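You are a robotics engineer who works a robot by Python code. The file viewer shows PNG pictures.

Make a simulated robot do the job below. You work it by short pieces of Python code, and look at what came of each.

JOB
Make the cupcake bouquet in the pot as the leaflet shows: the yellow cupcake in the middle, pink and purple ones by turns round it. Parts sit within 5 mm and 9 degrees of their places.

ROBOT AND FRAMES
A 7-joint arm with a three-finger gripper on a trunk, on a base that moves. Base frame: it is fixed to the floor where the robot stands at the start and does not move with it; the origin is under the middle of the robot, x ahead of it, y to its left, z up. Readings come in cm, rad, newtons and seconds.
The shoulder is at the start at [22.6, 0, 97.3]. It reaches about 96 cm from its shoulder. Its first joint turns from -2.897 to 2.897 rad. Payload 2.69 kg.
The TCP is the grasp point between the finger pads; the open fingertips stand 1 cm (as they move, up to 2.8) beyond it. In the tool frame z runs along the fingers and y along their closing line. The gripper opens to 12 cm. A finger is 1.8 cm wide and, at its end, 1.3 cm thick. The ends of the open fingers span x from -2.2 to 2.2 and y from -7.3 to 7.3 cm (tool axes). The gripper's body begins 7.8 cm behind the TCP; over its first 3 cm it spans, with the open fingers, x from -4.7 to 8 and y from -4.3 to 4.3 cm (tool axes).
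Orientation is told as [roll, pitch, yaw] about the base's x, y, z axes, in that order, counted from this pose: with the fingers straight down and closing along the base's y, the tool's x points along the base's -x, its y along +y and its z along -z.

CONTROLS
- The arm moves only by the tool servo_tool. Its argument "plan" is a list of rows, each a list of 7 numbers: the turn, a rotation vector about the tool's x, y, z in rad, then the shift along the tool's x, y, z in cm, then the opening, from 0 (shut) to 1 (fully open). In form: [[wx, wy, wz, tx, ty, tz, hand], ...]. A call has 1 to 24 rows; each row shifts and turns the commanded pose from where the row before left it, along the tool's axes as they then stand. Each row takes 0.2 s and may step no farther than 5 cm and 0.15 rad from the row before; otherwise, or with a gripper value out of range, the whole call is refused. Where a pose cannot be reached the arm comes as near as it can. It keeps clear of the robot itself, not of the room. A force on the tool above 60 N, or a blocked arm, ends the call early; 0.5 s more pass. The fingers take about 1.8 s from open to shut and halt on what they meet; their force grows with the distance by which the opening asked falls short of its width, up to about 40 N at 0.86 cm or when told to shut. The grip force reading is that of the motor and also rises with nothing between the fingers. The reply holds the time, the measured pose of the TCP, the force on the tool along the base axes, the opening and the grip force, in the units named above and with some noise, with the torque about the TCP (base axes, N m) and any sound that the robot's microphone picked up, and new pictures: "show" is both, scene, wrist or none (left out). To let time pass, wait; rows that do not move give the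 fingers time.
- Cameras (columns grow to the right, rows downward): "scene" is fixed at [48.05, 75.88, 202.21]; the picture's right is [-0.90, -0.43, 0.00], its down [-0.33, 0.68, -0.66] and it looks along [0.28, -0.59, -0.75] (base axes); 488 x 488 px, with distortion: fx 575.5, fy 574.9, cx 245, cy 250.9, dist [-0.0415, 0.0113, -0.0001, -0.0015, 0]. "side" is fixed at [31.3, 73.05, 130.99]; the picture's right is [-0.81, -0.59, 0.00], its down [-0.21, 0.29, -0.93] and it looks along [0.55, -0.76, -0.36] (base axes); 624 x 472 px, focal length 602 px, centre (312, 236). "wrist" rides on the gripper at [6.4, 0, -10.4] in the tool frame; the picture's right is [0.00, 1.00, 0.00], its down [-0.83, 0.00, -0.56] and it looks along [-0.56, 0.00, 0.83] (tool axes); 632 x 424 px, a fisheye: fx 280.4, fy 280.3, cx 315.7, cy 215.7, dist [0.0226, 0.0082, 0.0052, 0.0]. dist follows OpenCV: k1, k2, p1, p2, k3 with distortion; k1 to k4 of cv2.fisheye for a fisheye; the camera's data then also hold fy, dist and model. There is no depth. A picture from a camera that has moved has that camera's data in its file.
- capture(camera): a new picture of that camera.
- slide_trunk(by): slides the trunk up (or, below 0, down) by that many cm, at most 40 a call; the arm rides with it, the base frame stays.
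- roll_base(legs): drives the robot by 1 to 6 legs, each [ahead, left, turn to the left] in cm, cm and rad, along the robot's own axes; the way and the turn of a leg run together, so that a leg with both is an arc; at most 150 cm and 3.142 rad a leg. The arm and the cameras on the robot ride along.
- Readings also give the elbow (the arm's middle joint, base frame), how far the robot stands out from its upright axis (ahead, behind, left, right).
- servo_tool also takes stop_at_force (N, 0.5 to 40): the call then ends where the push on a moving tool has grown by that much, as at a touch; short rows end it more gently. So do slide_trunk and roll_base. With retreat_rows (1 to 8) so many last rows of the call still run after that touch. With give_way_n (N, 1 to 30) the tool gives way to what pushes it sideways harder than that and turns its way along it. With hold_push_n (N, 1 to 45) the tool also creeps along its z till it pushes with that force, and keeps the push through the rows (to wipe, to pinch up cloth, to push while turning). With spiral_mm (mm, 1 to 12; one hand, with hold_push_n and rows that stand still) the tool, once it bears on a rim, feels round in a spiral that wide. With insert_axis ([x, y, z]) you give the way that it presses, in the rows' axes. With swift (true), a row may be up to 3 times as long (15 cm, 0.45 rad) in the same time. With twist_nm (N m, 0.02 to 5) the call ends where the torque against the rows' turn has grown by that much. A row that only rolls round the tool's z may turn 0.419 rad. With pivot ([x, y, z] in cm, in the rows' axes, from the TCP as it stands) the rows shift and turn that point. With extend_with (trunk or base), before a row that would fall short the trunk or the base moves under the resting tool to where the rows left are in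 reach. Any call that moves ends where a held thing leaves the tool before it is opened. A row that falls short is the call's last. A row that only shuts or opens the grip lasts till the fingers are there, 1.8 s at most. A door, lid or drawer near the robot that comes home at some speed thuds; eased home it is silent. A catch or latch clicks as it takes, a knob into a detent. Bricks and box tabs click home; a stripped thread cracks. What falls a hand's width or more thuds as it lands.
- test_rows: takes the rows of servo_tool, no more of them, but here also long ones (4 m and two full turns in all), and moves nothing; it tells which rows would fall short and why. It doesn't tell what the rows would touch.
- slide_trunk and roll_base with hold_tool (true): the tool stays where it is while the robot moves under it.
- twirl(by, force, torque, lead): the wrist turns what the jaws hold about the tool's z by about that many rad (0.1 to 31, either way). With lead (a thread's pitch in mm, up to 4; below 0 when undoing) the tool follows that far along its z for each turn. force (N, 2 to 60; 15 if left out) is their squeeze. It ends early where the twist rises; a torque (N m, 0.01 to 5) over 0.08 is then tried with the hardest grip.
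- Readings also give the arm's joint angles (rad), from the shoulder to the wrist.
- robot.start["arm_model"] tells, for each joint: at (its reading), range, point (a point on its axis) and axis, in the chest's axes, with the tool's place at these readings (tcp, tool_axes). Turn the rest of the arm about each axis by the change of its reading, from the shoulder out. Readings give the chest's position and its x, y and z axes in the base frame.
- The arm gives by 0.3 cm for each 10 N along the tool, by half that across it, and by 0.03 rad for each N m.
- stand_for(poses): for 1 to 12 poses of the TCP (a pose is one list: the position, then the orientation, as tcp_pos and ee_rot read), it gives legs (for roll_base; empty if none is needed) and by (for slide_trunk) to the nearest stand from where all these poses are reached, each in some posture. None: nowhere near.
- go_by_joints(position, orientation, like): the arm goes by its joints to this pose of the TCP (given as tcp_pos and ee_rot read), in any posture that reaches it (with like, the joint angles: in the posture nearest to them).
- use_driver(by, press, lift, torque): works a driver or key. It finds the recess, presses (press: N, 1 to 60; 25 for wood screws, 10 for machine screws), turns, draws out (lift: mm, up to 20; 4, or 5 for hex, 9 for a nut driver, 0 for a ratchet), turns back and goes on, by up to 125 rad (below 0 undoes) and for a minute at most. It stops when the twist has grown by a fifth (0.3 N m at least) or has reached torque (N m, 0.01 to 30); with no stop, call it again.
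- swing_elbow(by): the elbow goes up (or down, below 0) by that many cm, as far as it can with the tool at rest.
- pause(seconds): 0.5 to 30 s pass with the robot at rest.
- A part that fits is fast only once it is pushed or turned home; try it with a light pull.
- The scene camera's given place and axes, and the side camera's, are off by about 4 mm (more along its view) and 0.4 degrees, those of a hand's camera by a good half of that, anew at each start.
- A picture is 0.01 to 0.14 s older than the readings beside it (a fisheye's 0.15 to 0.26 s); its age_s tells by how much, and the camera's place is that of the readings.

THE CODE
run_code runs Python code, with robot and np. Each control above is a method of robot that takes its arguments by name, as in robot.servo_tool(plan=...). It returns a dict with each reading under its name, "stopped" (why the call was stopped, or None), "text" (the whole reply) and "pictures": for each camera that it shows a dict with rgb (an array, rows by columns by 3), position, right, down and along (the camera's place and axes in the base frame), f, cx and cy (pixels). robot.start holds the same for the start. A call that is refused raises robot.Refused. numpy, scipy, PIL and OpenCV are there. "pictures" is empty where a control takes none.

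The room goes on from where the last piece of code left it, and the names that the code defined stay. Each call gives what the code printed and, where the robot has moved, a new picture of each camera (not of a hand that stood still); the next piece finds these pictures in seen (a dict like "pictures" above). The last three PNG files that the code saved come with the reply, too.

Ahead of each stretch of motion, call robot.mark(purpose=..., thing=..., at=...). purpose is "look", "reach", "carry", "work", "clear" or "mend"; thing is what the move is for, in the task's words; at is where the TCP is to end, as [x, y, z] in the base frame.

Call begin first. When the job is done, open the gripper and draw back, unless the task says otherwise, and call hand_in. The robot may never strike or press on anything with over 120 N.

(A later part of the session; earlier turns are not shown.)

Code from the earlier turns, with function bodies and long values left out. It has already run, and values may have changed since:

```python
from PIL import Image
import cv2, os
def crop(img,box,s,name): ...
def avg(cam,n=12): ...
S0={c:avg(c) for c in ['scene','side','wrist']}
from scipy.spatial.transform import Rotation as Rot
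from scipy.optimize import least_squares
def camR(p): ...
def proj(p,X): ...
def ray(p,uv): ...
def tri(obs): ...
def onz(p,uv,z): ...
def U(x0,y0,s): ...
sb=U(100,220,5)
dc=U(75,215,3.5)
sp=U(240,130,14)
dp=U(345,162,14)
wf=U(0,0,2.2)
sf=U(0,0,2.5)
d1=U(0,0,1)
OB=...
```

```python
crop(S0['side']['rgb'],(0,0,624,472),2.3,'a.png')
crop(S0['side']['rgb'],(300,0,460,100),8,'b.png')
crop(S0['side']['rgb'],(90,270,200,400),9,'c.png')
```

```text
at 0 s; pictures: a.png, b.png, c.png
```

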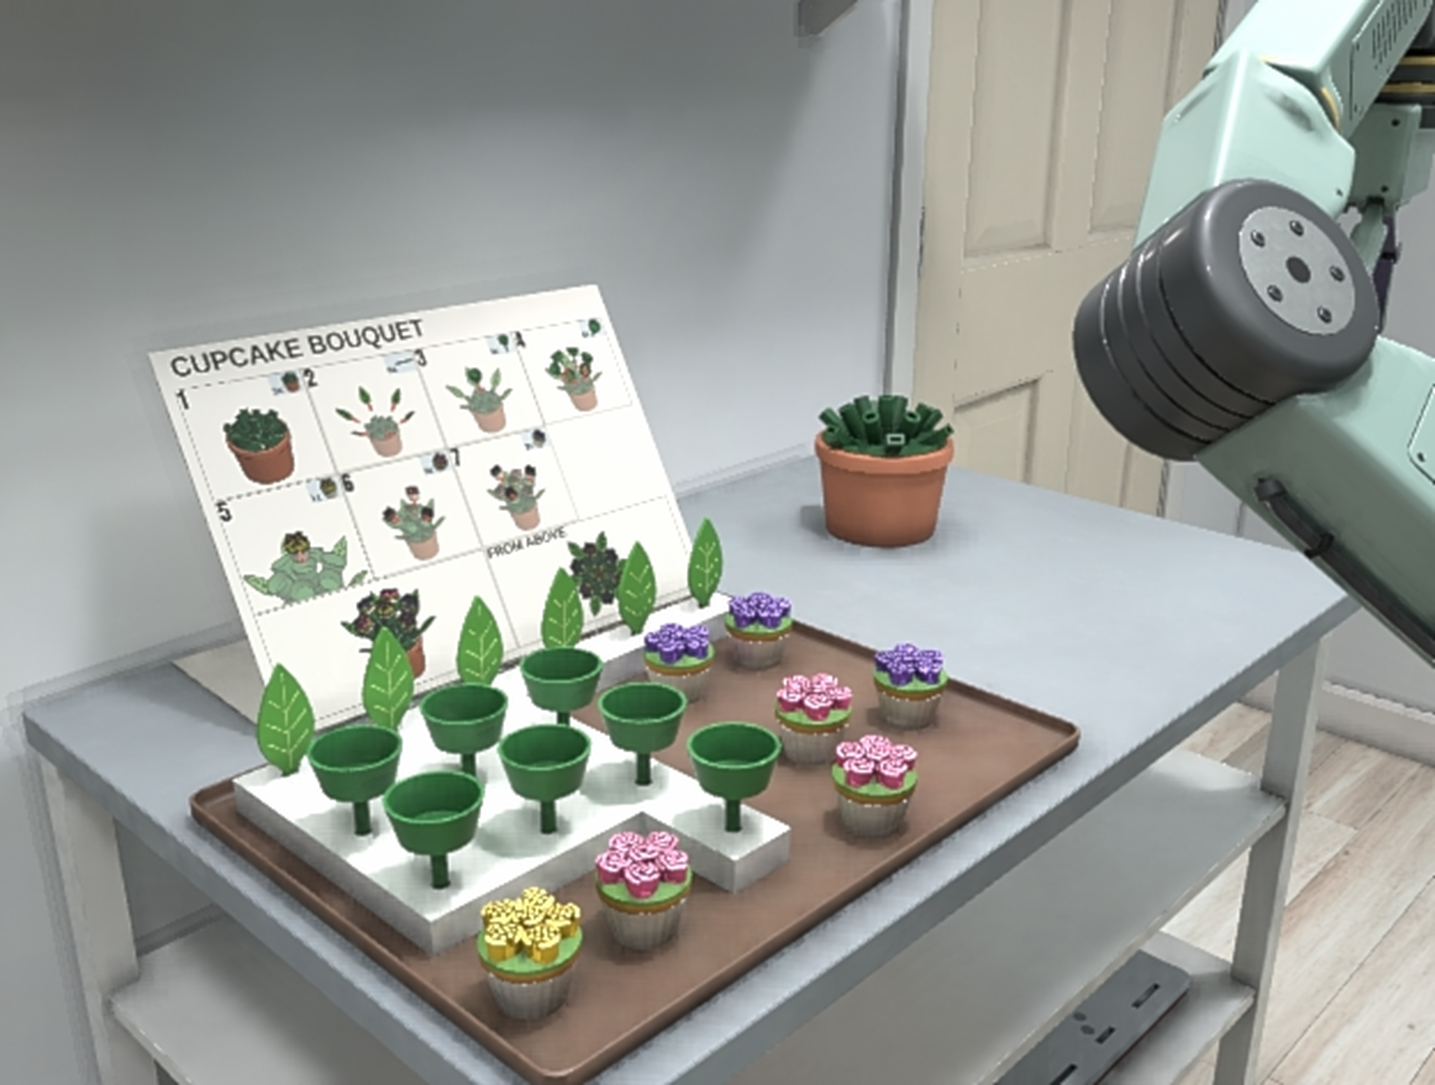

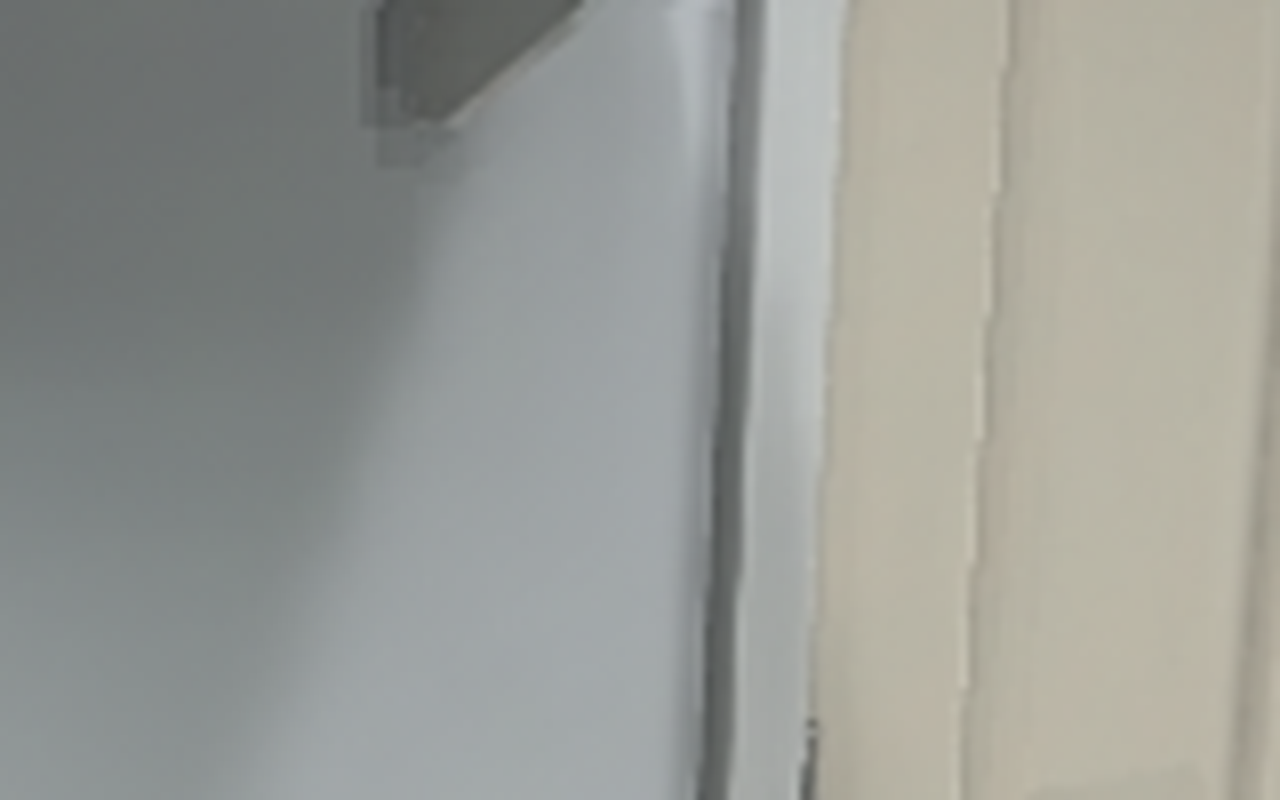

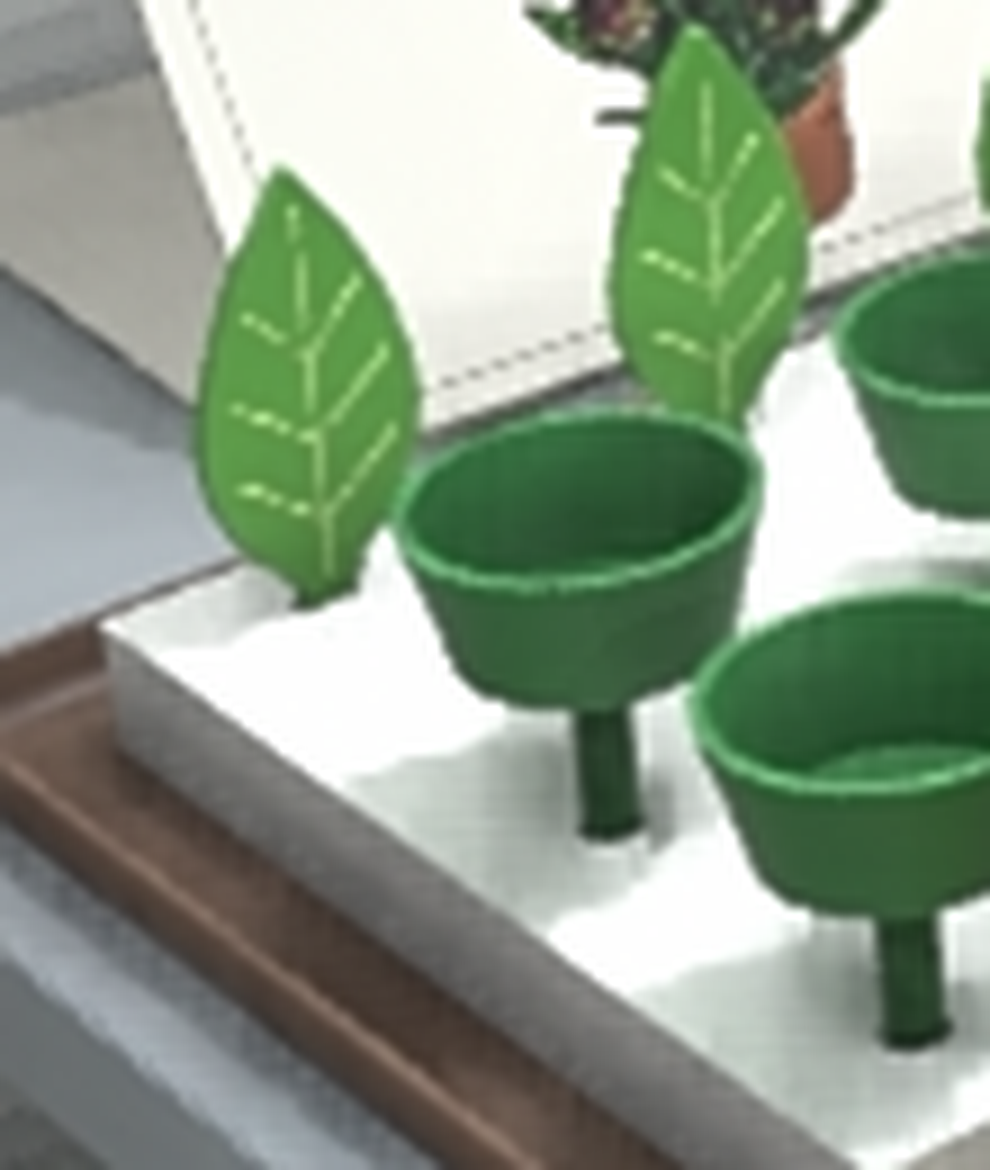

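```python
df=U(0,0,2.3)
OB['tabFR']=dict(side=df(1361,596),wrist=wf(171,294))
OB['trayNR']=dict(side=dc(1378,358),scene=sb(1232,380),wrist=wf(745,382))
OB['tabWR']=dict(scene=sf(637,305))
def adj(p,d):
    q=dict(p); R=Rot.from_rotvec(d[3:6]).as_matrix()@camR(p)
    q['position']=np.array(p['position'],float)+d[:3]; q['right'],q['down'],q['along']=R.T; return q
keys=[k for k,o in OB.items() if len(o)>1 and k not in('tabFR',)]
cams=['scene','side','wrist']
def res(x):
    C={c:adj(S0[c],x[6*i:6*i+6]) for i,c in enumerate(cams)}
    r=[]
    for i,c in enumerate(cams):
        s=(0.3,0.005) if c!='wrist' else (0.2,0.004)
        r+=list(x[6*i:6*i+3]/s[0])+list(x[6*i+3:6*i+6]/s[1])
    X=x[18:].reshape(-1,3)
    for k,Xk in zip(keys,X):
        w=1.2 if (k.endswith('t') or k[:2] in('pu','pk','ye','tr','ta')) else 0.5
        for c,uv in OB[k].items(): r+=list((proj(C[c],Xk)[0]-uv)/w)
    for grp in (['c1','c2','c3','c4','c5','c6','c7'],['A','B','C','D','E','L1b','L5b','L6b'],['lfTL','lfTR']):
        z=np.array([X[keys.index(k),2] for k in grp]); r+=list((z-z.mean())/0.1)
    return np.array(r)
x0=np.r_[np.zeros(18),np.concatenate([tri([(S0[c],uv) for c,uv in OB[k].items()])[0] for k in keys])]
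sol=least_squares(res,x0,loss='soft_l1')
print(sol.x[:18].reshape(3,6)*[1,1,1,57.3,57.3,57.3])
C0={c:adj(S0[c],sol.x[6*i:6*i+6]) for i,c in enumerate(cams)}
PT={}
for k in keys:
    X,e=tri([(C0[c],uv) for c,uv in OB[k].items()]); PT[k]=X; print(k,X,e)
zt=80.3
for n,c,uv in [('WR','scene',sf(637,305)),('WL','scene',sf(85,824)),('NL','scene',sf(618,1172)),('NR','side',df(1361,596)),('NRw','wrist',wf(171,294)),('NLw','wrist',wf(1228,436)),('lfBL','scene',sf(304,831)),('lfBR','scene',sf(562,578))]:
    print(n,onz(C0[c],uv,zt))
```

```text
[[ 0.05  0.08 -0.06  0.1   0.12 -0.02]
 [-0.14 -0.05 -0.06 -0.19 -0.   -0.06]
 [ 0.04 -0.01  0.05  0.01 -0.08 -0.03]]
L1t [100.63  24.45  92.48] [0.96 1.49]
L2t [99.83 16.44 92.27] [0.95 1.42]
L3t [98.74  8.85 92.27] [0.87 1.26]
L4t [97.72  0.96 92.19] [0.62 0.88]
L5t [96.88 -7.01 92.06] [0.25 0.35]
L6t [ 95.72 -14.64  92.05] [0.31 0.42]
L1b [101.46  24.61  83.99] [0.73 1.16]
L5b [97.09 -6.54 84.02] [0.54 0.76]
L6b [ 96.07 -14.48  83.92] [0.47 0.65]
A [103.69  27.16  84.05] [0.08 0.12]
B [81.93 29.98 83.99] [0.12 0.22]
C [79.6  14.11 83.97] [0.2  0.32]
D [71.76 15.13 84.01] [0.09 0.16]
E [71.04 10.32 84.  ] [0.04 0.07]
c1 [92.01 26.19 90.06] [0.07 0.12]
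c2 [90.89 18.25 89.97] [0.08 0.12]
c3 [89.93 10.05 89.76] [0.03 0.04]
c4 [84.07 27.27 90.09] [0. 0.]
c5 [82.99 19.25 90.01] [0.06 0.09]
c6 [81.79 11.33 90.05] [0.07 0.11]
c7 [73.85 12.42 90.11] [0.01 0.01]
pc [ 97.48 -47.72  95.1 ] [0.05 0.06]
pa [ 96.82 -43.3   94.24] [0.11 0.14]
pb [ 93.58 -45.96  94.19] [0.12 0.15]
ra [ 93.26 -42.16  92.73] [0.01 0.01]
rb [ 99.93 -41.22  92.73] [0.14 0.18]
rc [ 90.88 -48.97  92.58] [0.2  0.26]
lfTL [123.59  16.6  108.05] [0.1  0.14]
lfTR [116.2  -25.04 107.89] [0.01 0.01]
tabNL [129.33  27.77  81.57] [0.1  0.14]
pur1 [ 89.14 -12.69  86.82] [0.21 0.28 0.08]
pur2 [90.65 -3.94 86.73] [0.23 0.08 0.3 ]
pur3 [ 74.29 -10.81  86.95] [0.03 0.06 0.03]
pk1 [77.23 -2.28 86.81] [0.13 0.17 0.29]
pk2 [69.11  3.28 86.9 ] [0.23 0.36]
pk3 [73.88 21.12 86.98] [0.23 0.38]
yel [75.18 29.1  86.83] [0.24 0.43]
trayNR [ 62.56 -15.02  82.53] [0.4  0.21 0.15]
WR [116.33 -74.47  80.3 ]
WL [130.19  27.28  80.3 ]
NL [66.82 35.64 80.3 ]
NR [ 52.68 -59.88  80.3 ]
NRw [ 52.93 -65.98  80.3 ]
NLw [67.14 37.09 80.3 ]
lfBL [109.84  18.36  80.3 ]
lfBR [102.22 -23.58  80.3 ]
at 0 s; pictures: none, as the robot has not moved
```

```python
az=np.radians(-7.8); nW=np.array([np.cos(az),np.sin(az),0]); tW=np.array([-np.sin(az),np.cos(az),0])
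def onplane(p,uv,n,d):
    r=ray(p,uv); return p['position']+r*(d-n@p['position'])/(n@r)
for dw in (124.5,126.5):
    print('bracket',onplane(C0['side'],U(300,0,8)(440,125),nW,dw))
for z in (125,130,135,140,145,150):
    a=onz(C0['scene'],sf(0,503),z); b=onz(C0['scene'],sf(688,0),z); c=onz(C0['scene'],sf(203,315),z+2); d=onz(C0['scene'],sf(552,62),z+2)
    print(z,a,b,'n:',nW@a,nW@b,'leaflet w',np.linalg.norm(c-d))
print(np.linalg.norm(PT['lfTL']-PT['lfTR']))
AM=robot.start['arm_model']
Q0=np.array(AM['at']); JP=np.array(AM['point']); JA=np.array(AM['axis']); JA/=np.linalg.norm(JA,axis=1)[:,None]; JR=np.array(AM['range'])
T0=np.array(AM['tool_axes']).T; TC=np.array(AM['tcp'])
def fk(q):
    R=np.eye(3); t=np.zeros(3); pts=[]; axs=[]
    for i in range(7):
        p=R@JP[i]+t; a=R@JA[i]; pts.append(p); axs.append(a)
        Ri=Rot.from_rotvec(a*(q[i]-Q0[i])).as_matrix()
        R=Ri@R; t=Ri@(t-p)+p
    return R@TC+t,R@T0,np.array(pts),np.array(axs)
p,R,pts,axs=fk(np.zeros(7)); print(p);print(R);print(pts);print(axs)
```

```text
bracket [116.96 -63.57 129.28]
bracket [118.61 -66.21 129.25]
125 [125.06  24.61 125.  ] [110.55 -74.72 125.  ] n: 120.55802152649214 119.66828172876136 leaflet w 52.36543800733695
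130 [120.07  27.94 130.  ] [106.5  -64.96 130.  ] n: 115.16547259249359 114.33339258388631 leaflet w 48.88157492162188
135 [115.08  31.27 135.  ] [102.46 -55.2  135.  ] n: 109.77292365849502 108.99850343901123 leaflet w 45.397711835906826
140 [110.09  34.59 140.  ] [ 98.41 -45.43 140.  ] n: 104.38037472449643 103.66361429413617 leaflet w 41.913848750191775
145 [105.11  37.92 145.  ] [ 94.36 -35.67 145.  ] n: 98.98782579049787 98.3287251492611 leaflet w 38.429985664476696
150 [100.12  41.25 150.  ] [ 90.31 -25.9  150.  ] n: 93.59527685649931 92.99383600438603 leaflet w 34.946122578761646
42.280958453011486
[ 10.    -0.01 -95.54]
[[-1. -0.  0.]
 [-0.  1. -0.]
 [-0. -0. -1.]]
[[ 10.     0.    10.  ]
 [ 10.     0.     0.  ]
 [ 10.     0.01 -10.8 ]
 [ 13.53   0.   -36.  ]
 [ 10.    -0.   -47.51]
 [ 10.     0.   -72.  ]
 [ 10.    -0.01 -79.  ]]
[[ 0.  0. -1.]
 [ 0. -1.  0.]
 [ 0.  0. -1.]
 [ 0. -1.  0.]
 [-0. -0. -1.]
 [ 0. -1.  0.]
 [ 0. -0. -1.]]
at 0 s; pictures: none, as the robot has not moved
```

```python
def sample(p,X,shape):
    uv=proj(p,X.reshape(-1,3)).astype(np.float32).reshape(shape+(2,))
    return cv2.remap(p['rgb'].astype(np.float32),uv[...,0],uv[...,1],cv2.INTER_CUBIC)
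TL,TR=PT['lfTL'],PT['lfTR']; BL=onz(C0['scene'],sf(304,831),81.6)
u=np.linspace(0,1,1400); v=np.linspace(0,1,990); uu,vv=np.meshgrid(u,v)
X=TL+uu[...,None]*(TR-TL)+vv[...,None]*(BL-TL)
a=sample(C0['side'],X,uu.shape); b=sample(C0['scene'],X,uu.shape)
def sv(a,n): Image.fromarray(np.clip(a,0,255).astype(np.uint8)).save(n)
sv(255*(np.clip(a,0,255)/255)**0.7,'a.png'); sv(255*(np.clip(b,0,255)/255)**0.7,'b.png')
print(BL,np.linalg.norm(BL-TL))
for uv in [df(1284,805),df(1252,995),df(1318,650)]:
    for dn in (62,64,66): 
        X=onplane(C0['side'],uv,nW,dn); print(dn,X,tW@X)
print(onz(C0['scene'],sf(1130,1205),0))
for z in (81,81.5):
  for n,c,uv in [('WR','scene',sf(637,305)),('WL','scene',sf(85,824)),('NL','scene',sf(618,1172)),('NR','side',df(1361,596)),('NRw','wrist',wf(171,294)),('NLw','wrist',wf(1228,436))]:
    X=onz(C0[c],uv,z); print(n,X,round(nW@X,1),round(tW@X,1))
```

```text
[109.18  18.98  81.6 ] 30.21755203630782
62 [ 55.19 -53.97  59.66] -45.983657087070505
64 [ 56.36 -60.16  56.19] -51.95531346892977
66 [ 57.53 -66.35  52.72] -57.92696985078905
62 [ 55.19 -53.97  37.15] -45.98311579083388
64 [ 56.36 -60.16  32.58] -51.95474579422891
66 [ 57.53 -66.35  28.01] -57.92637579762395
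62 [ 54.9  -56.07  75.53] -48.10128814581773
64 [ 56.06 -62.36  72.83] -54.1761409870799
66 [ 57.21 -68.65  70.13] -60.25099382834207
[ 12.62 -17.16   0.  ]
WR [115.94 -73.61  81.  ] 124.9 -57.2
WL [129.72  27.56  81.  ] 124.8 44.9
NL [66.71 35.87 81.  ] 61.2 44.6
NR [ 52.38 -58.04  81.  ] 59.8 -50.4
NRw [ 52.77 -65.22  81.  ] 61.1 -57.5
NLw [66.75 36.19 81.  ] 61.2 44.9
WR [115.66 -72.99  81.5 ] 124.5 -56.6
WL [129.38  27.76  81.5 ] 124.4 45.1
NL [66.64 36.04 81.5 ] 61.1 44.7
NR [ 52.17 -56.73  81.5 ] 59.4 -49.1
NRw [ 52.66 -64.68  81.5 ] 61.0 -56.9
NLw [66.48 35.55 81.5 ] 61.0 44.2
at 0 s; pictures: a.png, b.png
```

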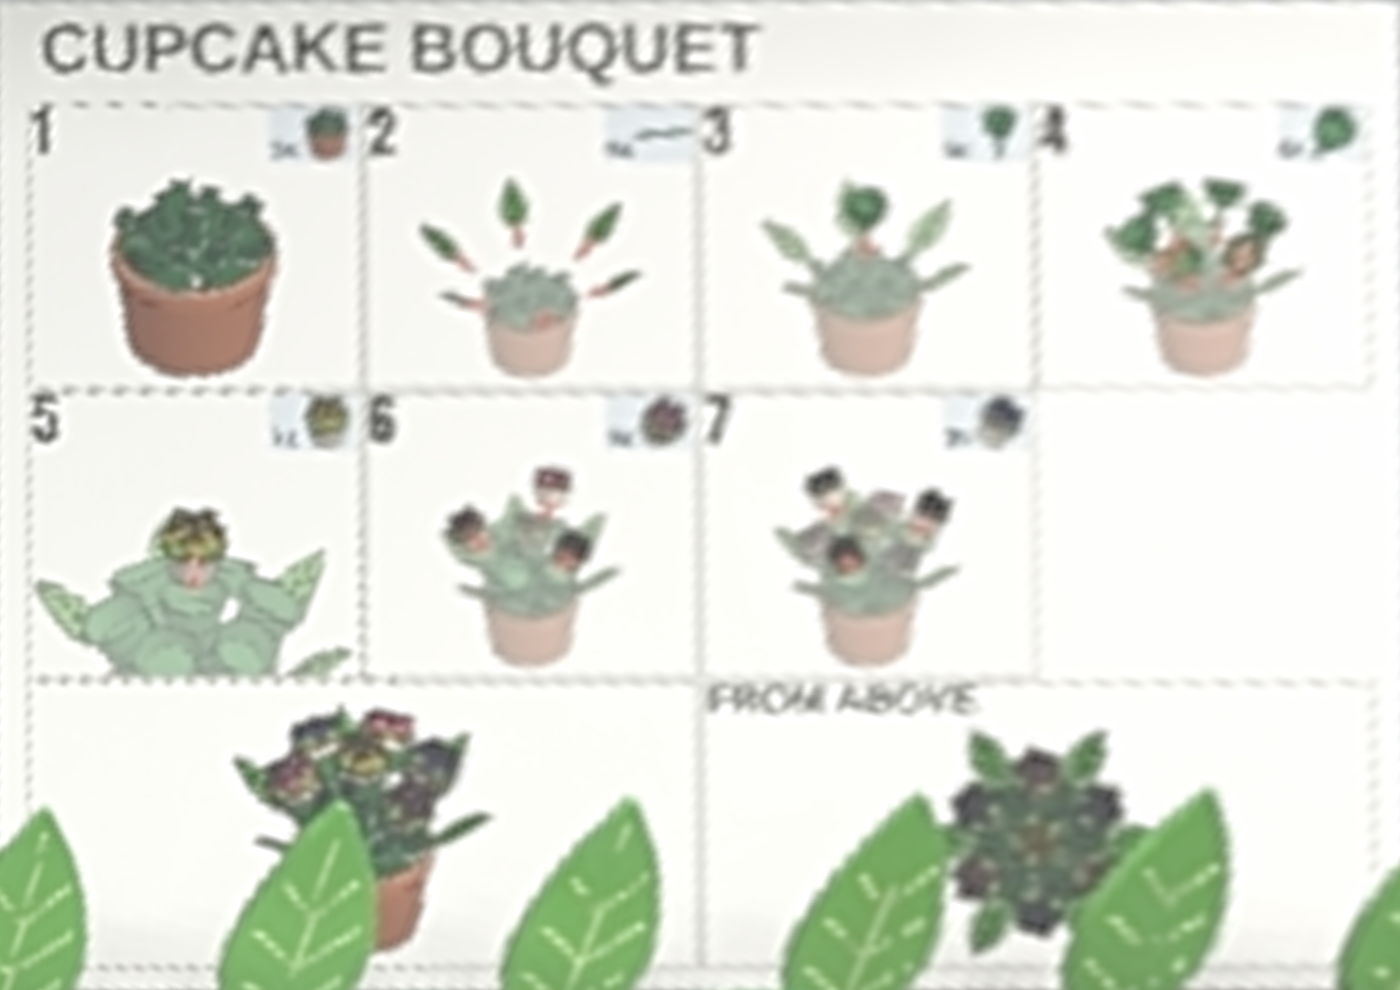

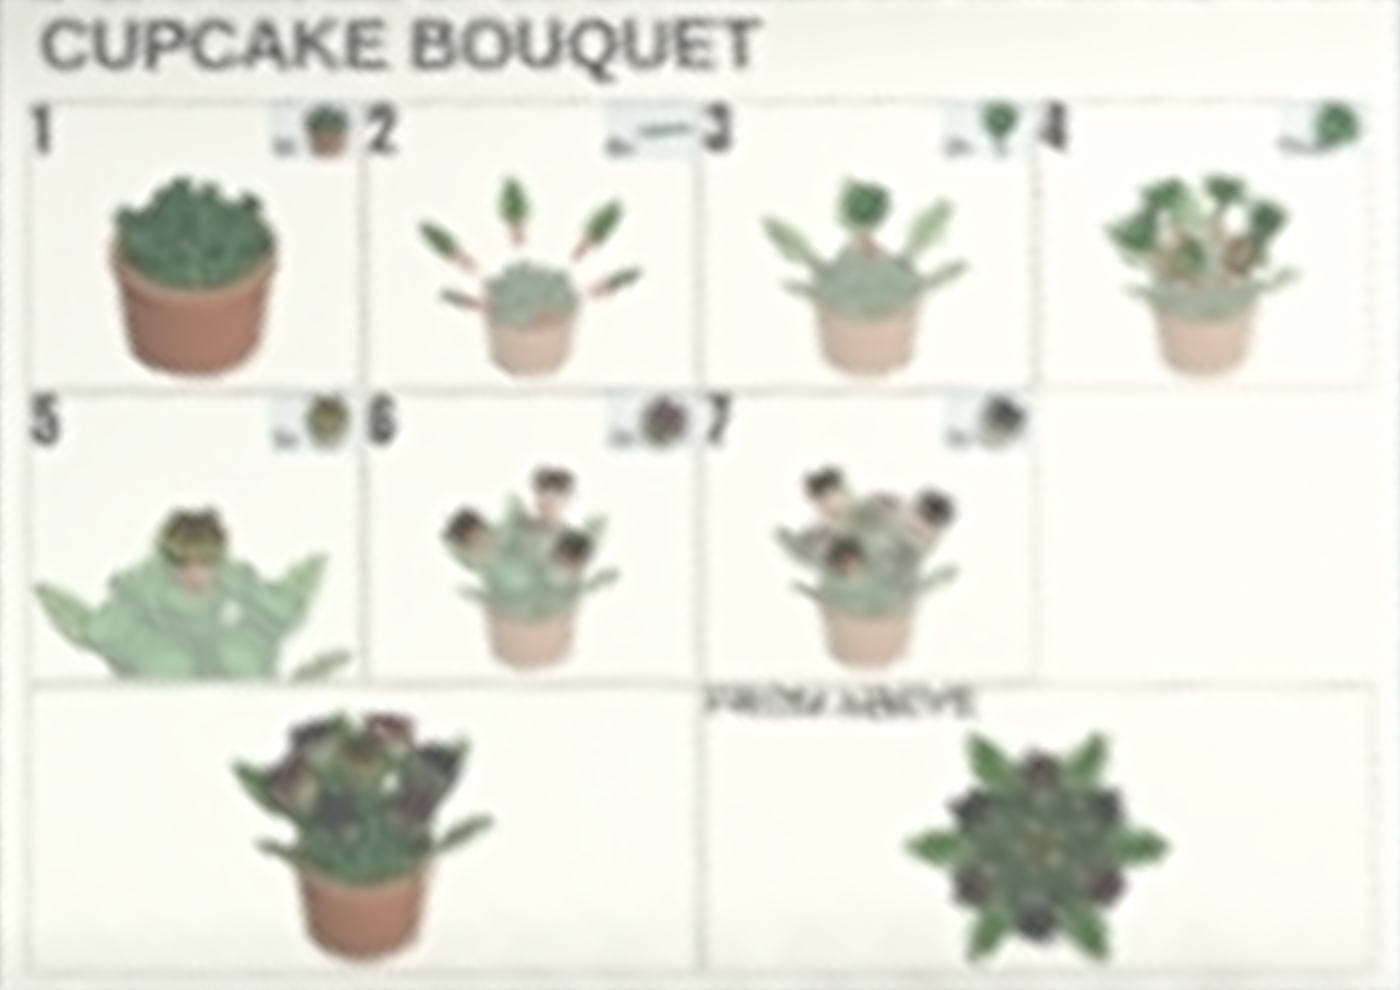

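```python
crop(S0['scene']['rgb'],(388,388,488,488),8,'a.png')
R0=np.diag([-1.,1,-1])
def R_from_rpy(e): return Rot.from_euler('xyz',e).as_matrix()@R0
def rpy_from_R(R): return Rot.from_matrix(R@R0.T).as_euler('xyz')
for pos in ([97.5,-47.7,102],[104,-49,100],[110,-50,100],[116,-50,100]):
    r=robot.stand_for(poses=[pos+[0,0,0]]); print(pos,r)
print(robot.stand_for(poses=[[104,-49,100,0,0,0],[95,-14,90,0,0,0]]))
```

```text
[97.5, -47.7, 102] {'stopped': None, 'text': 'legs: [[22.5, -45.0, 0.0]]\nby: 0.0', 'legs': [[22.5, -45.0, 0.0]], 'by': 0.0, 'pictures': {}}
[104, -49, 100] {'stopped': None, 'text': 'legs: [[22.5, -45.0, 0.0]]\nby: 0.0', 'legs': [[22.5, -45.0, 0.0]], 'by': 0.0, 'pictures': {}}
[110, -50, 100] {'stopped': None, 'text': 'legs: [[60.0, -97.5, 0.0], [0.0, 0.0, 0.262]]\nby: 0.0', 'legs': [[60.0, -97.5, 0.0], [0.0, 0.0, 0.262]], 'by': 0.0, 'pictures': {}}
[116, -50, 100] {'stopped': None, 'text': 'legs: [[60.0, -97.5, 0.0], [0.0, 0.0, 0.524]]\nby: 0.0', 'legs': [[60.0, -97.5, 0.0], [0.0, 0.0, 0.524]], 'by': 0.0, 'pictures': {}}
{'stopped': None, 'text': 'legs: [[22.5, -37.5, 0.0]]\nby: 0.0', 'legs': [[22.5, -37.5, 0.0]], 'by': 0.0, 'pictures': {}}
at 0 s; pictures: scene, wrist, side, a.png
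```

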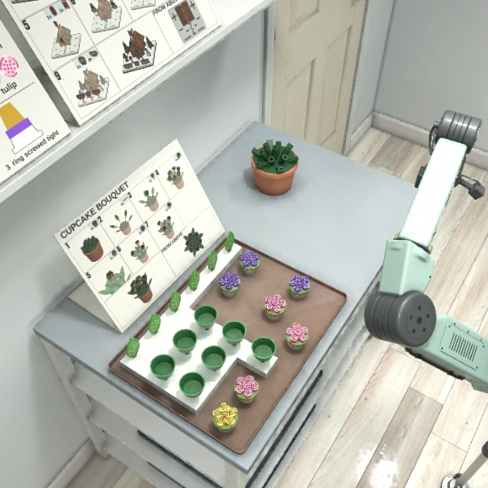

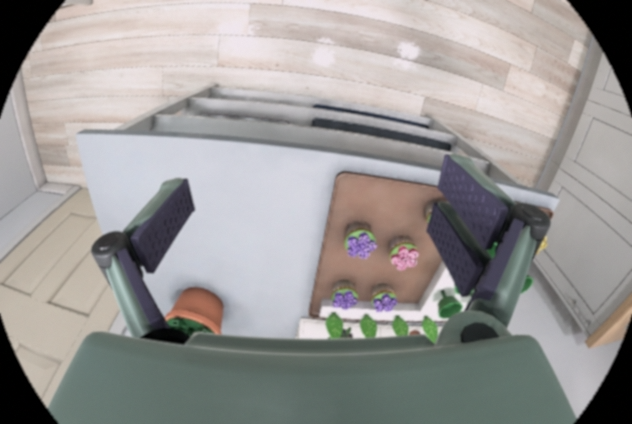

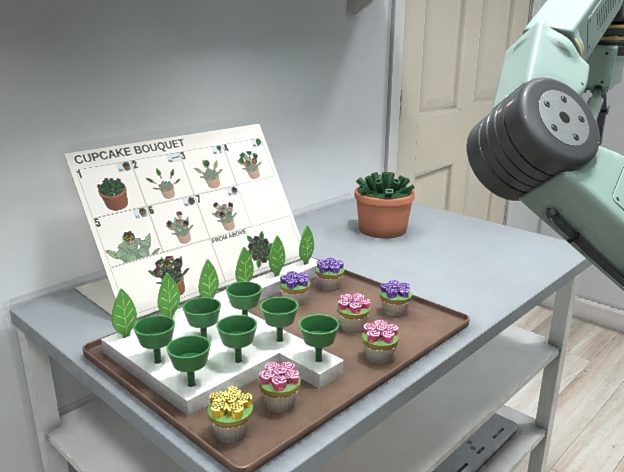

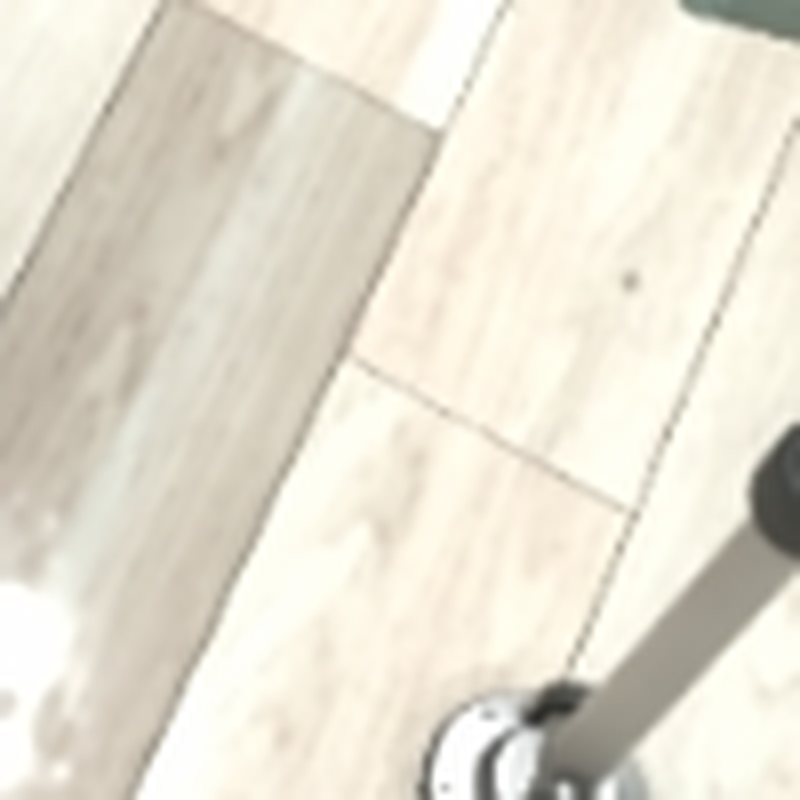

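```python
Z=np.array([0,0,1.])
def W(n,t,z=0): return n*nW+t*tW+z*Z
def NT(X): return np.array([nW@X,tW@X,X[2]])
def unit(v): v=np.asarray(v,float); return v/np.linalg.norm(v)
def frame(z,x=None,y=None):
    z=unit(z)
    if x is not None: x=unit(x-(x@z)*z); y=np.cross(z,x)
    else: y=unit(y-(y@z)*z); x=np.cross(y,z)
    return np.array([x,y,z]).T
def jac(q):
    p,R,pts,axs=fk(q); return p,R,pts,np.vstack([np.cross(axs,p-pts).T/30,axs.T])
def ik(pc,R,q0,it=60,mid=0.0):
    q=np.array(q0,float)
    for i in range(it):
        p,Rc,pts,J=jac(q); e=np.r_[(pc-p)/30,Rot.from_matrix(R@Rc.T).as_rotvec()]
        if np.linalg.norm(e)<1e-4 and (mid==0 or i>15): break
        free=np.ones(7)
        for k in range(3):
            Jf=J*free; Ji=Jf.T@np.linalg.inv(Jf@Jf.T+1e-4*np.eye(6)); dq=Ji@e
            if mid:
                u=(q-JR.mean(1))/(np.diff(JR)[:,0]/2); dq+=free*((np.eye(7)-Ji@Jf)@(-mid*u**7))
            dq*=min(1,0.3/(np.abs(dq).max()+1e-9))
            bad=((q+dq>JR[:,1])|(q+dq<JR[:,0]))&(free>0)
            if not bad.any(): break
            free[bad]=0
        q=np.clip(q+dq,JR[:,0],JR[:,1])
    p,Rc,pts,J=jac(q); e=np.r_[(pc-p),30*Rot.from_matrix(R@Rc.T).as_rotvec()]
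    return q,np.linalg.norm(e),pts
pot=PT['pc'].copy(); AZ0=np.radians(9.5)
def rad(a): return np.array([np.cos(a),np.sin(a),0])
def axis(a,T): return rad(a)*np.sin(T)+Z*np.cos(T)
d2r=np.radians
poses={}
LT=d2r(50); CT=d2r(29)
def leafm(k): a=AZ0+k*np.pi/3; return np.r_[pot[:2],92.7]+6.9*rad(a),axis(a,LT),a
def cupm(k): a=AZ0+np.pi/6+k*np.pi/3; return np.r_[pot[:2],94.2]+4.4*rad(a),axis(a,CT),a
LB=[PT['L1b']+(PT['L6b']-PT['L1b'])*i/5 for i in range(6)]
for k,al in ((0,42),(5,42),(4,35)):
    m,ax,a=leafm(k); b=axis(a,LT-d2r(al)); poses[f'leaf{k} edge in']=(m+6*ax+1.3*b,frame(-b,x=-rad(a)))
for k,al in ((0,52),(5,52),(4,45)):
    m,ax,a=leafm(k); b=axis(a,LT-d2r(al)); poses[f'leaf{k} edge out']=(m+6*ax+1.3*b,frame(-b,x=rad(a)))
for k in (1,2,3):
  for sg in (1,-1):
    m,ax,a=leafm(k); tg=sg*rad(a+np.pi/2); b=ax*np.cos(d2r(25))+tg*np.sin(d2r(25)); poses[f'leaf{k} face {sg}']=(m+7*ax+1.5*b,frame(-b,x=tg))
for i in (5,4,3):
    b=Z*np.cos(d2r(40))-nW*np.sin(d2r(40)); poses[f'pickL{i+1} down']=(LB[i]+3.3*Z+1.3*b,frame(-b,x=-nW))
for i in (2,1,0):
    b=Z*np.cos(d2r(25))-tW*np.sin(d2r(25)); poses[f'pickL{i+1} face']=(LB[i]+4*Z+1.5*b,frame(-b,x=-tW))
for c in ('c1','c4','c7','yel','pur1','pur3','pk2'): poses[c]=(PT[c]+Z*1,frame(-Z,x=-nW))
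for k in range(6):
    m,ax,a=cupm(k); b=axis(a,CT-d2r(28 if k in(0,4,5) else 0)); poses[f'cake{k}']=(m+10.5*ax+1.8*b,frame(-b,x=-nW))
poses['cakeC']=(pot+12.5*Z,frame(-Z,x=-nW))
for t0 in (-15,-20,-25):
    chest=W(29.5,t0,103.7)+np.array([12.7,0,0]); print('t0',t0,'shoulder',NT(chest+[10,0,0]))
    for k,(p,R) in poses.items():
        w=p-23.54*R[:,2]; best=None
        for q7 in (0,-2,2):
            q,e,pts=ik(p-chest,R,[-0.3,2.0,0.8,1.2,0.5,1.5,q7],mid=0.3)
            if best is None or e<best[1]-0.01: best=(q,e,pts)
        q,e,pts=best
        print(f'  {k:18s} wr',NT(w),'d %.1f'%np.linalg.norm(w-chest-[10,0,0]),'err %.1f'%e,q,'el',NT(pts[3]+chest))
```

```text
8  1.09  1.3   1.69 -1.06] el [ 85.27  -8.76 115.29]
  leaf5 edge out     wr [110.87 -41.26 121.38] d 66.1 err 0.0 [-0.01  1.89  1.58  1.03  1.3   1.69 -0.16] el [ 86.37 -15.47 114.84]
  leaf4 edge out     wr [100.06 -47.38 121.3 ] d 59.6 err 0.0 [-0.04  1.93  1.52  1.4   1.27  1.75  0.54] el [ 85.78 -14.51 116.38]
  leaf1 face 1       wr [ 99.25  -2.8  111.79] d 50.0 err 0.0 [-0.83  1.11  0.91  1.81  1.41  1.47  2.44] el [73.1   8.92 89.72]
  leaf1 face -1      wr [119.9   -7.46 111.79] d 69.0 err 0.0 [-0.4   1.78  1.76  0.8   0.41  1.99 -0.03] el [ 84.19  -1.88 110.42]
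  leaf2 face 1       wr [ 74.09 -21.72 111.79] d 24.0 err 3.1 [-0.88  1.53  1.16  2.55  2.12  1.58  0.67] el [ 73.64  12.06 103.45]
  leaf2 face -1      wr [ 88.45  -6.17 111.79] d 38.9 err 0.0 [-1.27  1.69  1.4   2.2   0.84  0.82 -1.24] el [ 61.42  17.65 108.64]
  leaf3 face 1       wr [ 77.9  -52.97 111.79] d 45.1 err 4.3 [ 0.02  2.09  1.72  2.02  1.6   1.97 -0.69] el [ 83.63 -16.86 121.23]
  leaf3 face -1      wr [ 71.61 -32.76 111.79] d 26.5 err 4.8 [-0.45  1.86  1.3   2.41  2.05  1.62  2.74] el [ 82.46  -0.94 114.87]
  pickL6 down        wr [ 81.18  -1.31 106.24] d 33.2 err 0.0 [-1.54  1.5   1.46  2.38  2.01  1.17  2.37] el [ 51.75  19.18 101.48]
  pickL5 down        wr [ 81.19   6.59 106.26] d 37.6 err 0.0 [-1.66  1.56  1.49  2.24  1.86  1.02  2.61] el [ 47.3   18.95 103.54]
  pickL4 down        wr [ 81.2   14.48 106.27] d 43.0 err 0.0 [-1.72  1.58  1.5   2.07  1.7   0.95  2.88] el [ 45.33  18.63 104.19]
  pickL3 face        wr [ 97.17  11.79 110.65] d 54.0 err 0.0 [-1.26  1.83  1.64  1.65  1.74  1.59  1.32] el [ 61.41  16.8  112.79]
  pickL2 face        wr [ 97.18  19.68 110.67] d 58.6 err 0.0 [-1.27  1.81  1.66  1.45  1.76  1.53  1.53] el [ 61.11  17.14 111.77]
  pickL1 face        wr [ 97.19  27.57 110.68] d 63.8 err 0.0 [-1.23  1.77  1.67  1.18  1.78  1.47  1.75] el [ 62.6   16.99 110.5 ]
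  c1                 wr [ 87.6   38.43 114.6 ] d 66.7 err 0.0 [-1.36  1.79  1.64  0.99  1.35  1.64 -2.63] el [ 58.    17.9  111.42]
  c4                 wr [ 79.59  38.43 114.63] d 62.8 err 0.0 [-1.6   1.8   1.59  1.23  1.35  1.63 -2.64] el [ 49.71  18.27 111.73]
  c7                 wr [ 71.48  22.32 114.65] d 45.2 err 0.0 [-2.02  1.99  1.54  1.99  1.18  1.43 -2.96] el [ 36.86  12.52 118.28]
  yel                wr [ 70.53  39.03 111.37] d 59.4 err 0.0 [-1.83  1.74  1.57  1.41  1.41  1.6  -2.59] el [ 41.72  17.24 109.67]
  pur1               wr [ 90.03  -0.47 111.36] d 42.1 err 0.0 [-1.33  1.71  1.44  2.09  1.38  1.61  2.51] el [ 59.06  18.1  109.32]
  pur3               wr [ 75.07  -0.63 111.49] d 29.3 err 0.0 [-1.75  1.67  1.32  2.5   1.31  1.63  2.5 ] el [ 44.31  18.13 108.27]
  pk2                wr [ 68.03  12.63 111.44] d 34.5 err 0.0 [-2.07  1.47  1.28  2.34  1.44  1.85  3.  ] el [ 33.36  13.99 101.23]
  cake0              wr [109.8  -26.75 128.72] d 63.8 err 0.0 [-0.34  1.99  1.46  1.18  1.2   1.82  2.37] el [ 82.71  -5.01 118.63]
  cake1              wr [ 96.58 -13.26 125.55] d 49.8 err 0.0 [-0.81  1.64  1.04  1.82  1.2   1.58  2.12] el [ 75.49  10.25 107.91]
  cake2              wr [ 81.82 -29.26 125.55] d 39.0 err 0.0 [-0.67  1.88  1.05  2.2   1.49  1.63  1.65] el [ 77.5    5.43 116.27]
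  cake3              wr [ 88.29 -50.05 125.55] d 53.8 err 0.0 [-0.06  2.11  1.47  1.66  1.42  1.95  1.79] el [ 82.86 -14.43 122.38]
  cake4              wr [106.01 -43.53 128.72] d 65.2 err 0.0 [-0.    2.    1.51  1.09  1.21  1.83  2.13] el [ 84.79 -15.93 118.91]
  cake5              wr [112.75 -36.23 128.72] d 68.5 err 0.0 [-0.02  2.    1.61  0.85  1.21  1.84  2.4 ] el [ 84.92 -15.46 118.6 ]
  cakeC              wr [103.06 -34.05 131.14] d 60.5 err 0.0 [-0.3   2.01  1.36  1.36  1.17  1.85  2.11] el [ 82.64  -6.43 119.79]
t0 -25 shoulder [ 51.99 -21.92 103.7 ]
  leaf0 edge in      wr [117.34 -29.6  121.15] d 68.1 err 0.0 [-0.2   1.92  1.7   0.89  1.12  1.79  2.27] el [ 85.22 -13.93 115.53]
  leaf5 edge in      wr [114.05 -44.19 121.15] d 68.2 err 1.7 [ 0.27  2.1   2.5   0.68  0.56  1.7  -2.9 ] el [ 83.87 -28.31 119.54]
  leaf4 edge in      wr [ 99.12 -51.54 120.55] d 58.2 err 0.0 [-0.08  2.01  1.61  1.47  1.27  1.8  -2.58] el [ 84.65 -18.44 118.84]
  leaf0 edge out     wr [113.21 -30.89 121.38] d 64.3 err 0.0 [-0.32  1.91  1.57  1.14  1.29  1.69 -1.01] el [ 84.12 -10.23 115.51]
  leaf5 edge out     wr [110.87 -41.26 121.38] d 64.4 err 0.0 [-0.14  1.88  1.54  1.14  1.3   1.69 -0.14] el [ 85.86 -15.95 114.91]
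  leaf4 edge out     wr [100.06 -47.38 121.3 ] d 57.2 err 0.0 [-0.18  1.93  1.48  1.51  1.27  1.74  0.57] el [ 85.07 -14.81 116.5 ]
  leaf1 face 1       wr [ 99.25  -2.8  111.79] d 51.6 err 0.0 [-0.89  1.11  0.87  1.75  1.36  1.54  2.53] el [71.67  5.03 89.74]
  leaf1 face -1      wr [119.9   -7.46 111.79] d 69.9 err 3.2 [-0.4   1.96  2.23  0.75  0.06  1.99  0.23] el [ 82.72  -6.88 115.45]
  leaf2 face 1       wr [ 74.09 -21.72 111.79] d 23.5 err 3.3 [-1.06  1.4   1.11  2.56  2.06  1.53  0.88] el [68.12 10.14 99.23]
  leaf2 face -1      wr [ 88.45  -6.17 111.79] d 40.5 err 0.0 [-1.35  1.63  1.38  2.15  0.8   0.95 -1.13] el [ 58.56  13.53 106.65]
  leaf3 face 1       wr [ 77.9  -52.97 111.79] d 41.2 err 4.2 [-0.15  2.07  1.63  2.15  1.64  1.99 -0.67] el [ 83.36 -16.21 120.77]
  leaf3 face -1      wr [ 71.61 -32.76 111.79] d 23.8 err 6.1 [-0.53  0.95  1.    2.56  2.5   1.88 -2.71] el [77.63 -5.4  84.26]
  pickL6 down        wr [ 81.18  -1.31 106.24] d 35.8 err 0.0 [-1.63  1.54  1.48  2.3   1.92  1.07  2.52] el [ 48.63  14.08 102.79]
  pickL5 down        wr [ 81.19   6.59 106.26] d 40.9 err 0.0 [-1.7   1.58  1.51  2.14  1.76  0.96  2.78] el [ 45.78  13.71 104.34]
  pickL4 down        wr [ 81.2   14.48 106.27] d 46.7 err 2.1 [-1.65  2.09  1.93  1.88  0.82  0.42 -2.76] el [ 48.38  10.   120.33]
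  pickL3 face        wr [ 97.17  11.79 110.65] d 56.8 err 0.0 [-1.27  1.82  1.65  1.53  1.76  1.55  1.45] el [ 61.03  12.06 112.2 ]
  pickL2 face        wr [ 97.18  19.68 110.67] d 61.8 err 0.0 [-1.25  1.78  1.67  1.29  1.77  1.49  1.66] el [ 61.8   12.12 110.98]
  pickL1 face        wr [ 97.19  27.57 110.68] d 67.4 err 0.0 [-1.16  1.74  1.68  0.94  1.77  1.43  1.91] el [ 64.86  11.38 109.53]
  c1                 wr [ 87.6   38.43 114.6 ] d 70.9 err 0.0 [-1.2   1.75  1.61  0.59  1.44  1.69 -2.4 ] el [ 63.64  11.78 109.8 ]
  c4                 wr [ 79.59  38.43 114.63] d 67.3 err 0.0 [-1.49  1.76  1.57  0.95  1.42  1.68 -2.48] el [ 53.66  13.6  110.34]
  c7                 wr [ 71.48  22.32 114.65] d 49.6 err 0.0 [-1.97  1.88  1.52  1.83  1.26  1.54 -2.87] el [ 37.7    9.42 114.74]
  yel                wr [ 70.53  39.03 111.37] d 64.2 err 0.0 [-1.72  1.75  1.63  1.15  1.38  1.59 -2.44] el [ 45.38  13.09 109.94]
  pur1               wr [ 90.03  -0.47 111.36] d 44.3 err 0.0 [-1.4   1.72  1.46  2.02  1.39  1.61  2.65] el [ 56.73  13.49 109.34]
  pur3               wr [ 75.07  -0.63 111.49] d 32.4 err 0.0 [-1.82  1.66  1.34  2.41  1.34  1.65  2.67] el [ 41.57  12.48 107.72]
  pk2                wr [ 68.03  12.63 111.44] d 38.9 err 1.2 [-2.16  2.01  1.57  2.18  1.18  1.32 -2.95] el [ 33.09   4.86 118.98]
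  cake0              wr [109.8  -26.75 128.72] d 63.2 err 0.0 [-0.44  1.97  1.43  1.21  1.21  1.83  2.43] el [ 81.46  -6.84 118.28]
  cake1              wr [ 96.58 -13.26 125.55] d 50.4 err 0.0 [-0.9   1.63  1.04  1.8   1.16  1.61  2.22] el [ 72.86   7.36 107.65]
  cake2              wr [ 81.82 -29.26 125.55] d 37.7 err 0.0 [-0.83  1.85  1.01  2.24  1.46  1.6   1.75] el [ 73.73   4.51 115.41]
  cake3              wr [ 88.29 -50.05 125.55] d 50.9 err 0.0 [-0.22  2.1   1.4   1.78  1.41  1.93  1.81] el [ 82.05 -14.56 122.42]
  cake4              wr [106.01 -43.53 128.72] d 63.3 err 0.0 [-0.14  2.    1.46  1.2   1.21  1.83  2.15] el [ 84.34 -16.3  118.88]
  cake5              wr [112.75 -36.23 128.72] d 67.2 err 0.0 [-0.15  2.    1.57  0.95  1.2   1.83  2.43] el [ 84.37 -16.14 118.75]
  cakeC              wr [103.06 -34.05 131.14] d 59.2 err 0.0 [-0.43  2.01  1.33  1.42  1.16  1.85  2.17] el [ 81.11  -7.66 119.74]
at 0 s; pictures: none, as the robot has not moved
```

```python
def look(cam='wrist',n=8):
    ims=[];ps=[];Rs=[];tp=[];te=[]
    for i in range(n):
        r=robot.capture(camera=cam); p=r['pictures'][cam]; ims.append(p['rgb'].astype(np.float32))
        ps.append(p['position']); Rs.append(np.array([p['right'],p['down'],p['along']]).T)
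        if 'tcp_pos' in r: tp.append(r['tcp_pos']); te.append(R_from_rpy(r['ee_rot']))
    p=dict(p); p['rgb']=np.mean(ims,0); p['position']=np.mean(ps,0); p['right'],p['down'],p['along']=np.mean(Rs,0).T
    p['pstd']=np.std(ps,0); p['means']=[im.mean() for im in ims]
    if tp: p['tp']=np.mean(tp,0); p['tR']=Rot.from_matrix(te).mean().as_matrix()
    p['last']=r
    return p
w=look(); print(w['pstd'],w['means'],w['last'].keys()); print(w['last']['text'])
tgt=W(29.5,-21.5); print(tgt)
robot.mark(purpose='reach',thing='leaves on the tray',at=[49.5+tgt[0],-18.5+tgt[1],119.3])
r=robot.slide_trunk(by=6.0); print(r['text'])
r=robot.roll_base(legs=[[float(tgt[0]),float(tgt[1]),0.0]]); print(r['text'])
```

```text
[0. 0. 0.] [np.float32(140.25768), np.float32(157.78871), np.float32(161.76994), np.float32(150.32352), np.float32(151.61516), np.float32(148.44296), np.float32(145.06084), np.float32(147.7836)] dict_keys(['stopped', 'text', 'taken', 'pictures'])
taken
[ 26.31 -25.3    0.  ]
clock: 1.3
tcp_pos: [49.75, -18.4, 119.19]
ee_rot: [-0.002, 0.002, 0.0]
contact_force: [-0.3, 0.6, 0.3]
wrist_torque: [0.02, 0.03, 0.0]
grip_width: 11.99
grip_force: 0.1
joint angles: [-0.567, 2.159, 0.866, 1.761, 0.773, 2.007, 1.536]
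elbow: [48.4, 13.09, 125.45]
trunk travel left (down, up): [-61.0, 0.3]
robot x, y, heading: [-0.1, -0.05, 0.001]
stands out: [56.6, 30.6, 30.6, 30.6]
chest position: [12.63, -0.09, 103.35]
chest axes: [[1.0, 0.0, -0.0002], [0.0, 1.0, 0.0], [0.0002, 0.0, 1.0]]
clock: 4.2
tcp_pos: [75.96, -44.09, 119.31]
ee_rot: [-0.002, 0.002, -0.003]
contact_force: [-0.7, 0.0, -0.6]
wrist_torque: [-0.02, -0.02, 0.0]
grip_width: 11.99
grip_force: 0.0
joint angles: [-0.565, 2.161, 0.864, 1.761, 0.773, 2.009, 1.536]
elbow: [74.76, -12.04, 125.52]
trunk travel left (down, up): [-61.0, 0.3]
robot x, y, heading: [26.25, -25.6, -0.001]
stands out: [56.5, 30.6, 30.6, 30.6]
chest position: [39.02, -25.38, 103.35]
chest axes: [[1.0, -0.0015, -0.0001], [0.0015, 1.0, 0.0002], [0.0001, -0.0002, 1.0]]
at 4 s; pictures: scene, wrist, side
```

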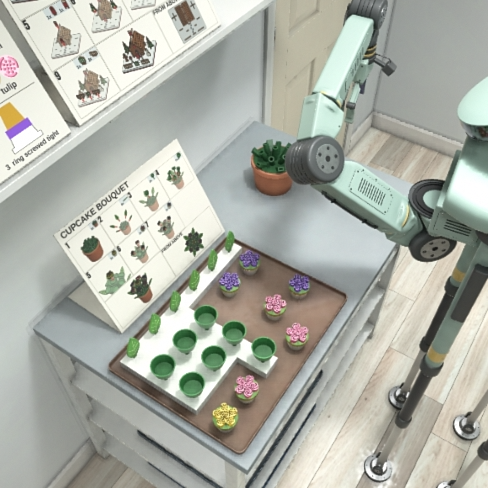

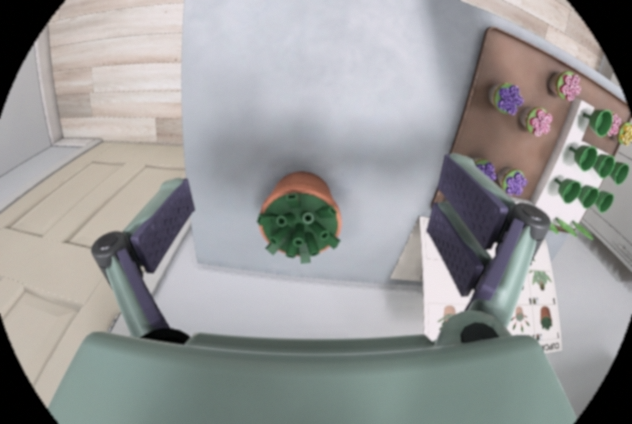

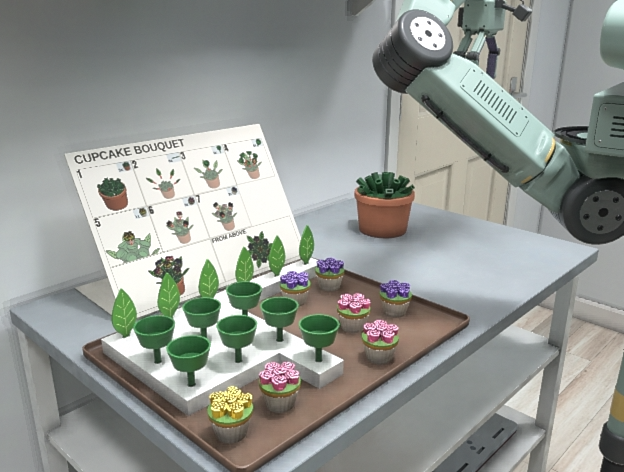

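```python
w1=look(); print(w1['pstd'],w1['position'],seen['wrist']['position'],w1['right'],w1['down'],w1['along'])
np.set_printoptions(precision=4)
print(camR(w1)); print(camR(seen['wrist']))
Rt=R_from_rpy(r['ee_rot']); print(np.array(r['tcp_pos']),Rt.T@(w1['position']-r['tcp_pos']),Rt.T@camR(w1))
s=robot.start; Rt=R_from_rpy(s['ee_rot']); print(Rt.T@(S0['wrist']['position']-s['tcp_pos']),Rt.T@(s['pictures']['wrist']['position']-s['tcp_pos']),Rt.T@camR(S0['wrist']))
print({k:v for k,v in r.items() if k not in('pictures','text')})
np.set_printoptions(precision=2)
def gcrop(p,box,s,name,g=0.7,sharp=0):
    a=p['rgb'].astype(np.float32)
    if sharp: a=a+sharp*(a-cv2.GaussianBlur(a,(0,0),1.2))
    a=255*(np.clip(a,0,255)/255)**g
    x0,y0,x1,y1=box; a=cv2.resize(a[y0:y1,x0:x1],None,fx=s,fy=s,interpolation=cv2.INTER_CUBIC)
    a=np.ascontiguousarray(np.clip(a,0,255).astype(np.uint8))
    if name: Image.fromarray(a).save(name)
    return a
gcrop(w1,(250,170,350,270),11,'a.png',sharp=1.5)
gcrop(w1,(440,20,632,260),5,'b.png',sharp=1)
```

```text
[0. 0. 0.] [ 69.68 -44.06 129.75] [ 69.68 -44.06 129.75] [-0.  1. -0.] [0.83 0.   0.55] [ 0.55  0.   -0.83]
[[-0.004   0.8323  0.5544]
 [ 1.      0.0041  0.001 ]
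 [-0.0014  0.5544 -0.8323]]
[[-0.004   0.8323  0.5544]
 [ 1.      0.0041  0.001 ]
 [-0.0014  0.5544 -0.8323]]
[ 75.96 -44.09 119.31] [  6.3009  -0.0097 -10.4274] [[ 0.007  -0.8311 -0.556 ]
 [ 1.      0.0055  0.0044]
 [-0.0006 -0.556   0.8311]]
[  6.2806  -0.1625 -10.4375] [  6.2806  -0.1625 -10.4375] [[ 0.0062 -0.8311 -0.5562]
 [ 1.      0.0062  0.0018]
 [ 0.0019 -0.5562  0.8311]]
{'stopped': None, 'clock': 4.2, 'tcp_pos': [75.96, -44.09, 119.31], 'ee_rot': [-0.002, 0.002, -0.003], 'contact_force': [-0.7, 0.0, -0.6], 'wrist_torque': [-0.02, -0.02, 0.0], 'grip_width': 11.99, 'grip_force': 0.0, 'joint angles': [-0.565, 2.161, 0.864, 1.761, 0.773, 2.009, 1.536], 'elbow': [74.76, -12.04, 125.52], 'trunk travel left (down, up)': [-61.0, 0.3], 'robot x, y, heading': [26.25, -25.6, -0.001], 'stands out': [56.5, 30.6, 30.6, 30.6], 'chest position': [39.02, -25.38, 103.35], 'chest axes': [[1.0, -0.0015, -0.0001], [0.0015, 1.0, 0.0002], [0.0001, -0.0002, 1.0]]}
at 4 s; pictures: a.png, b.png
```

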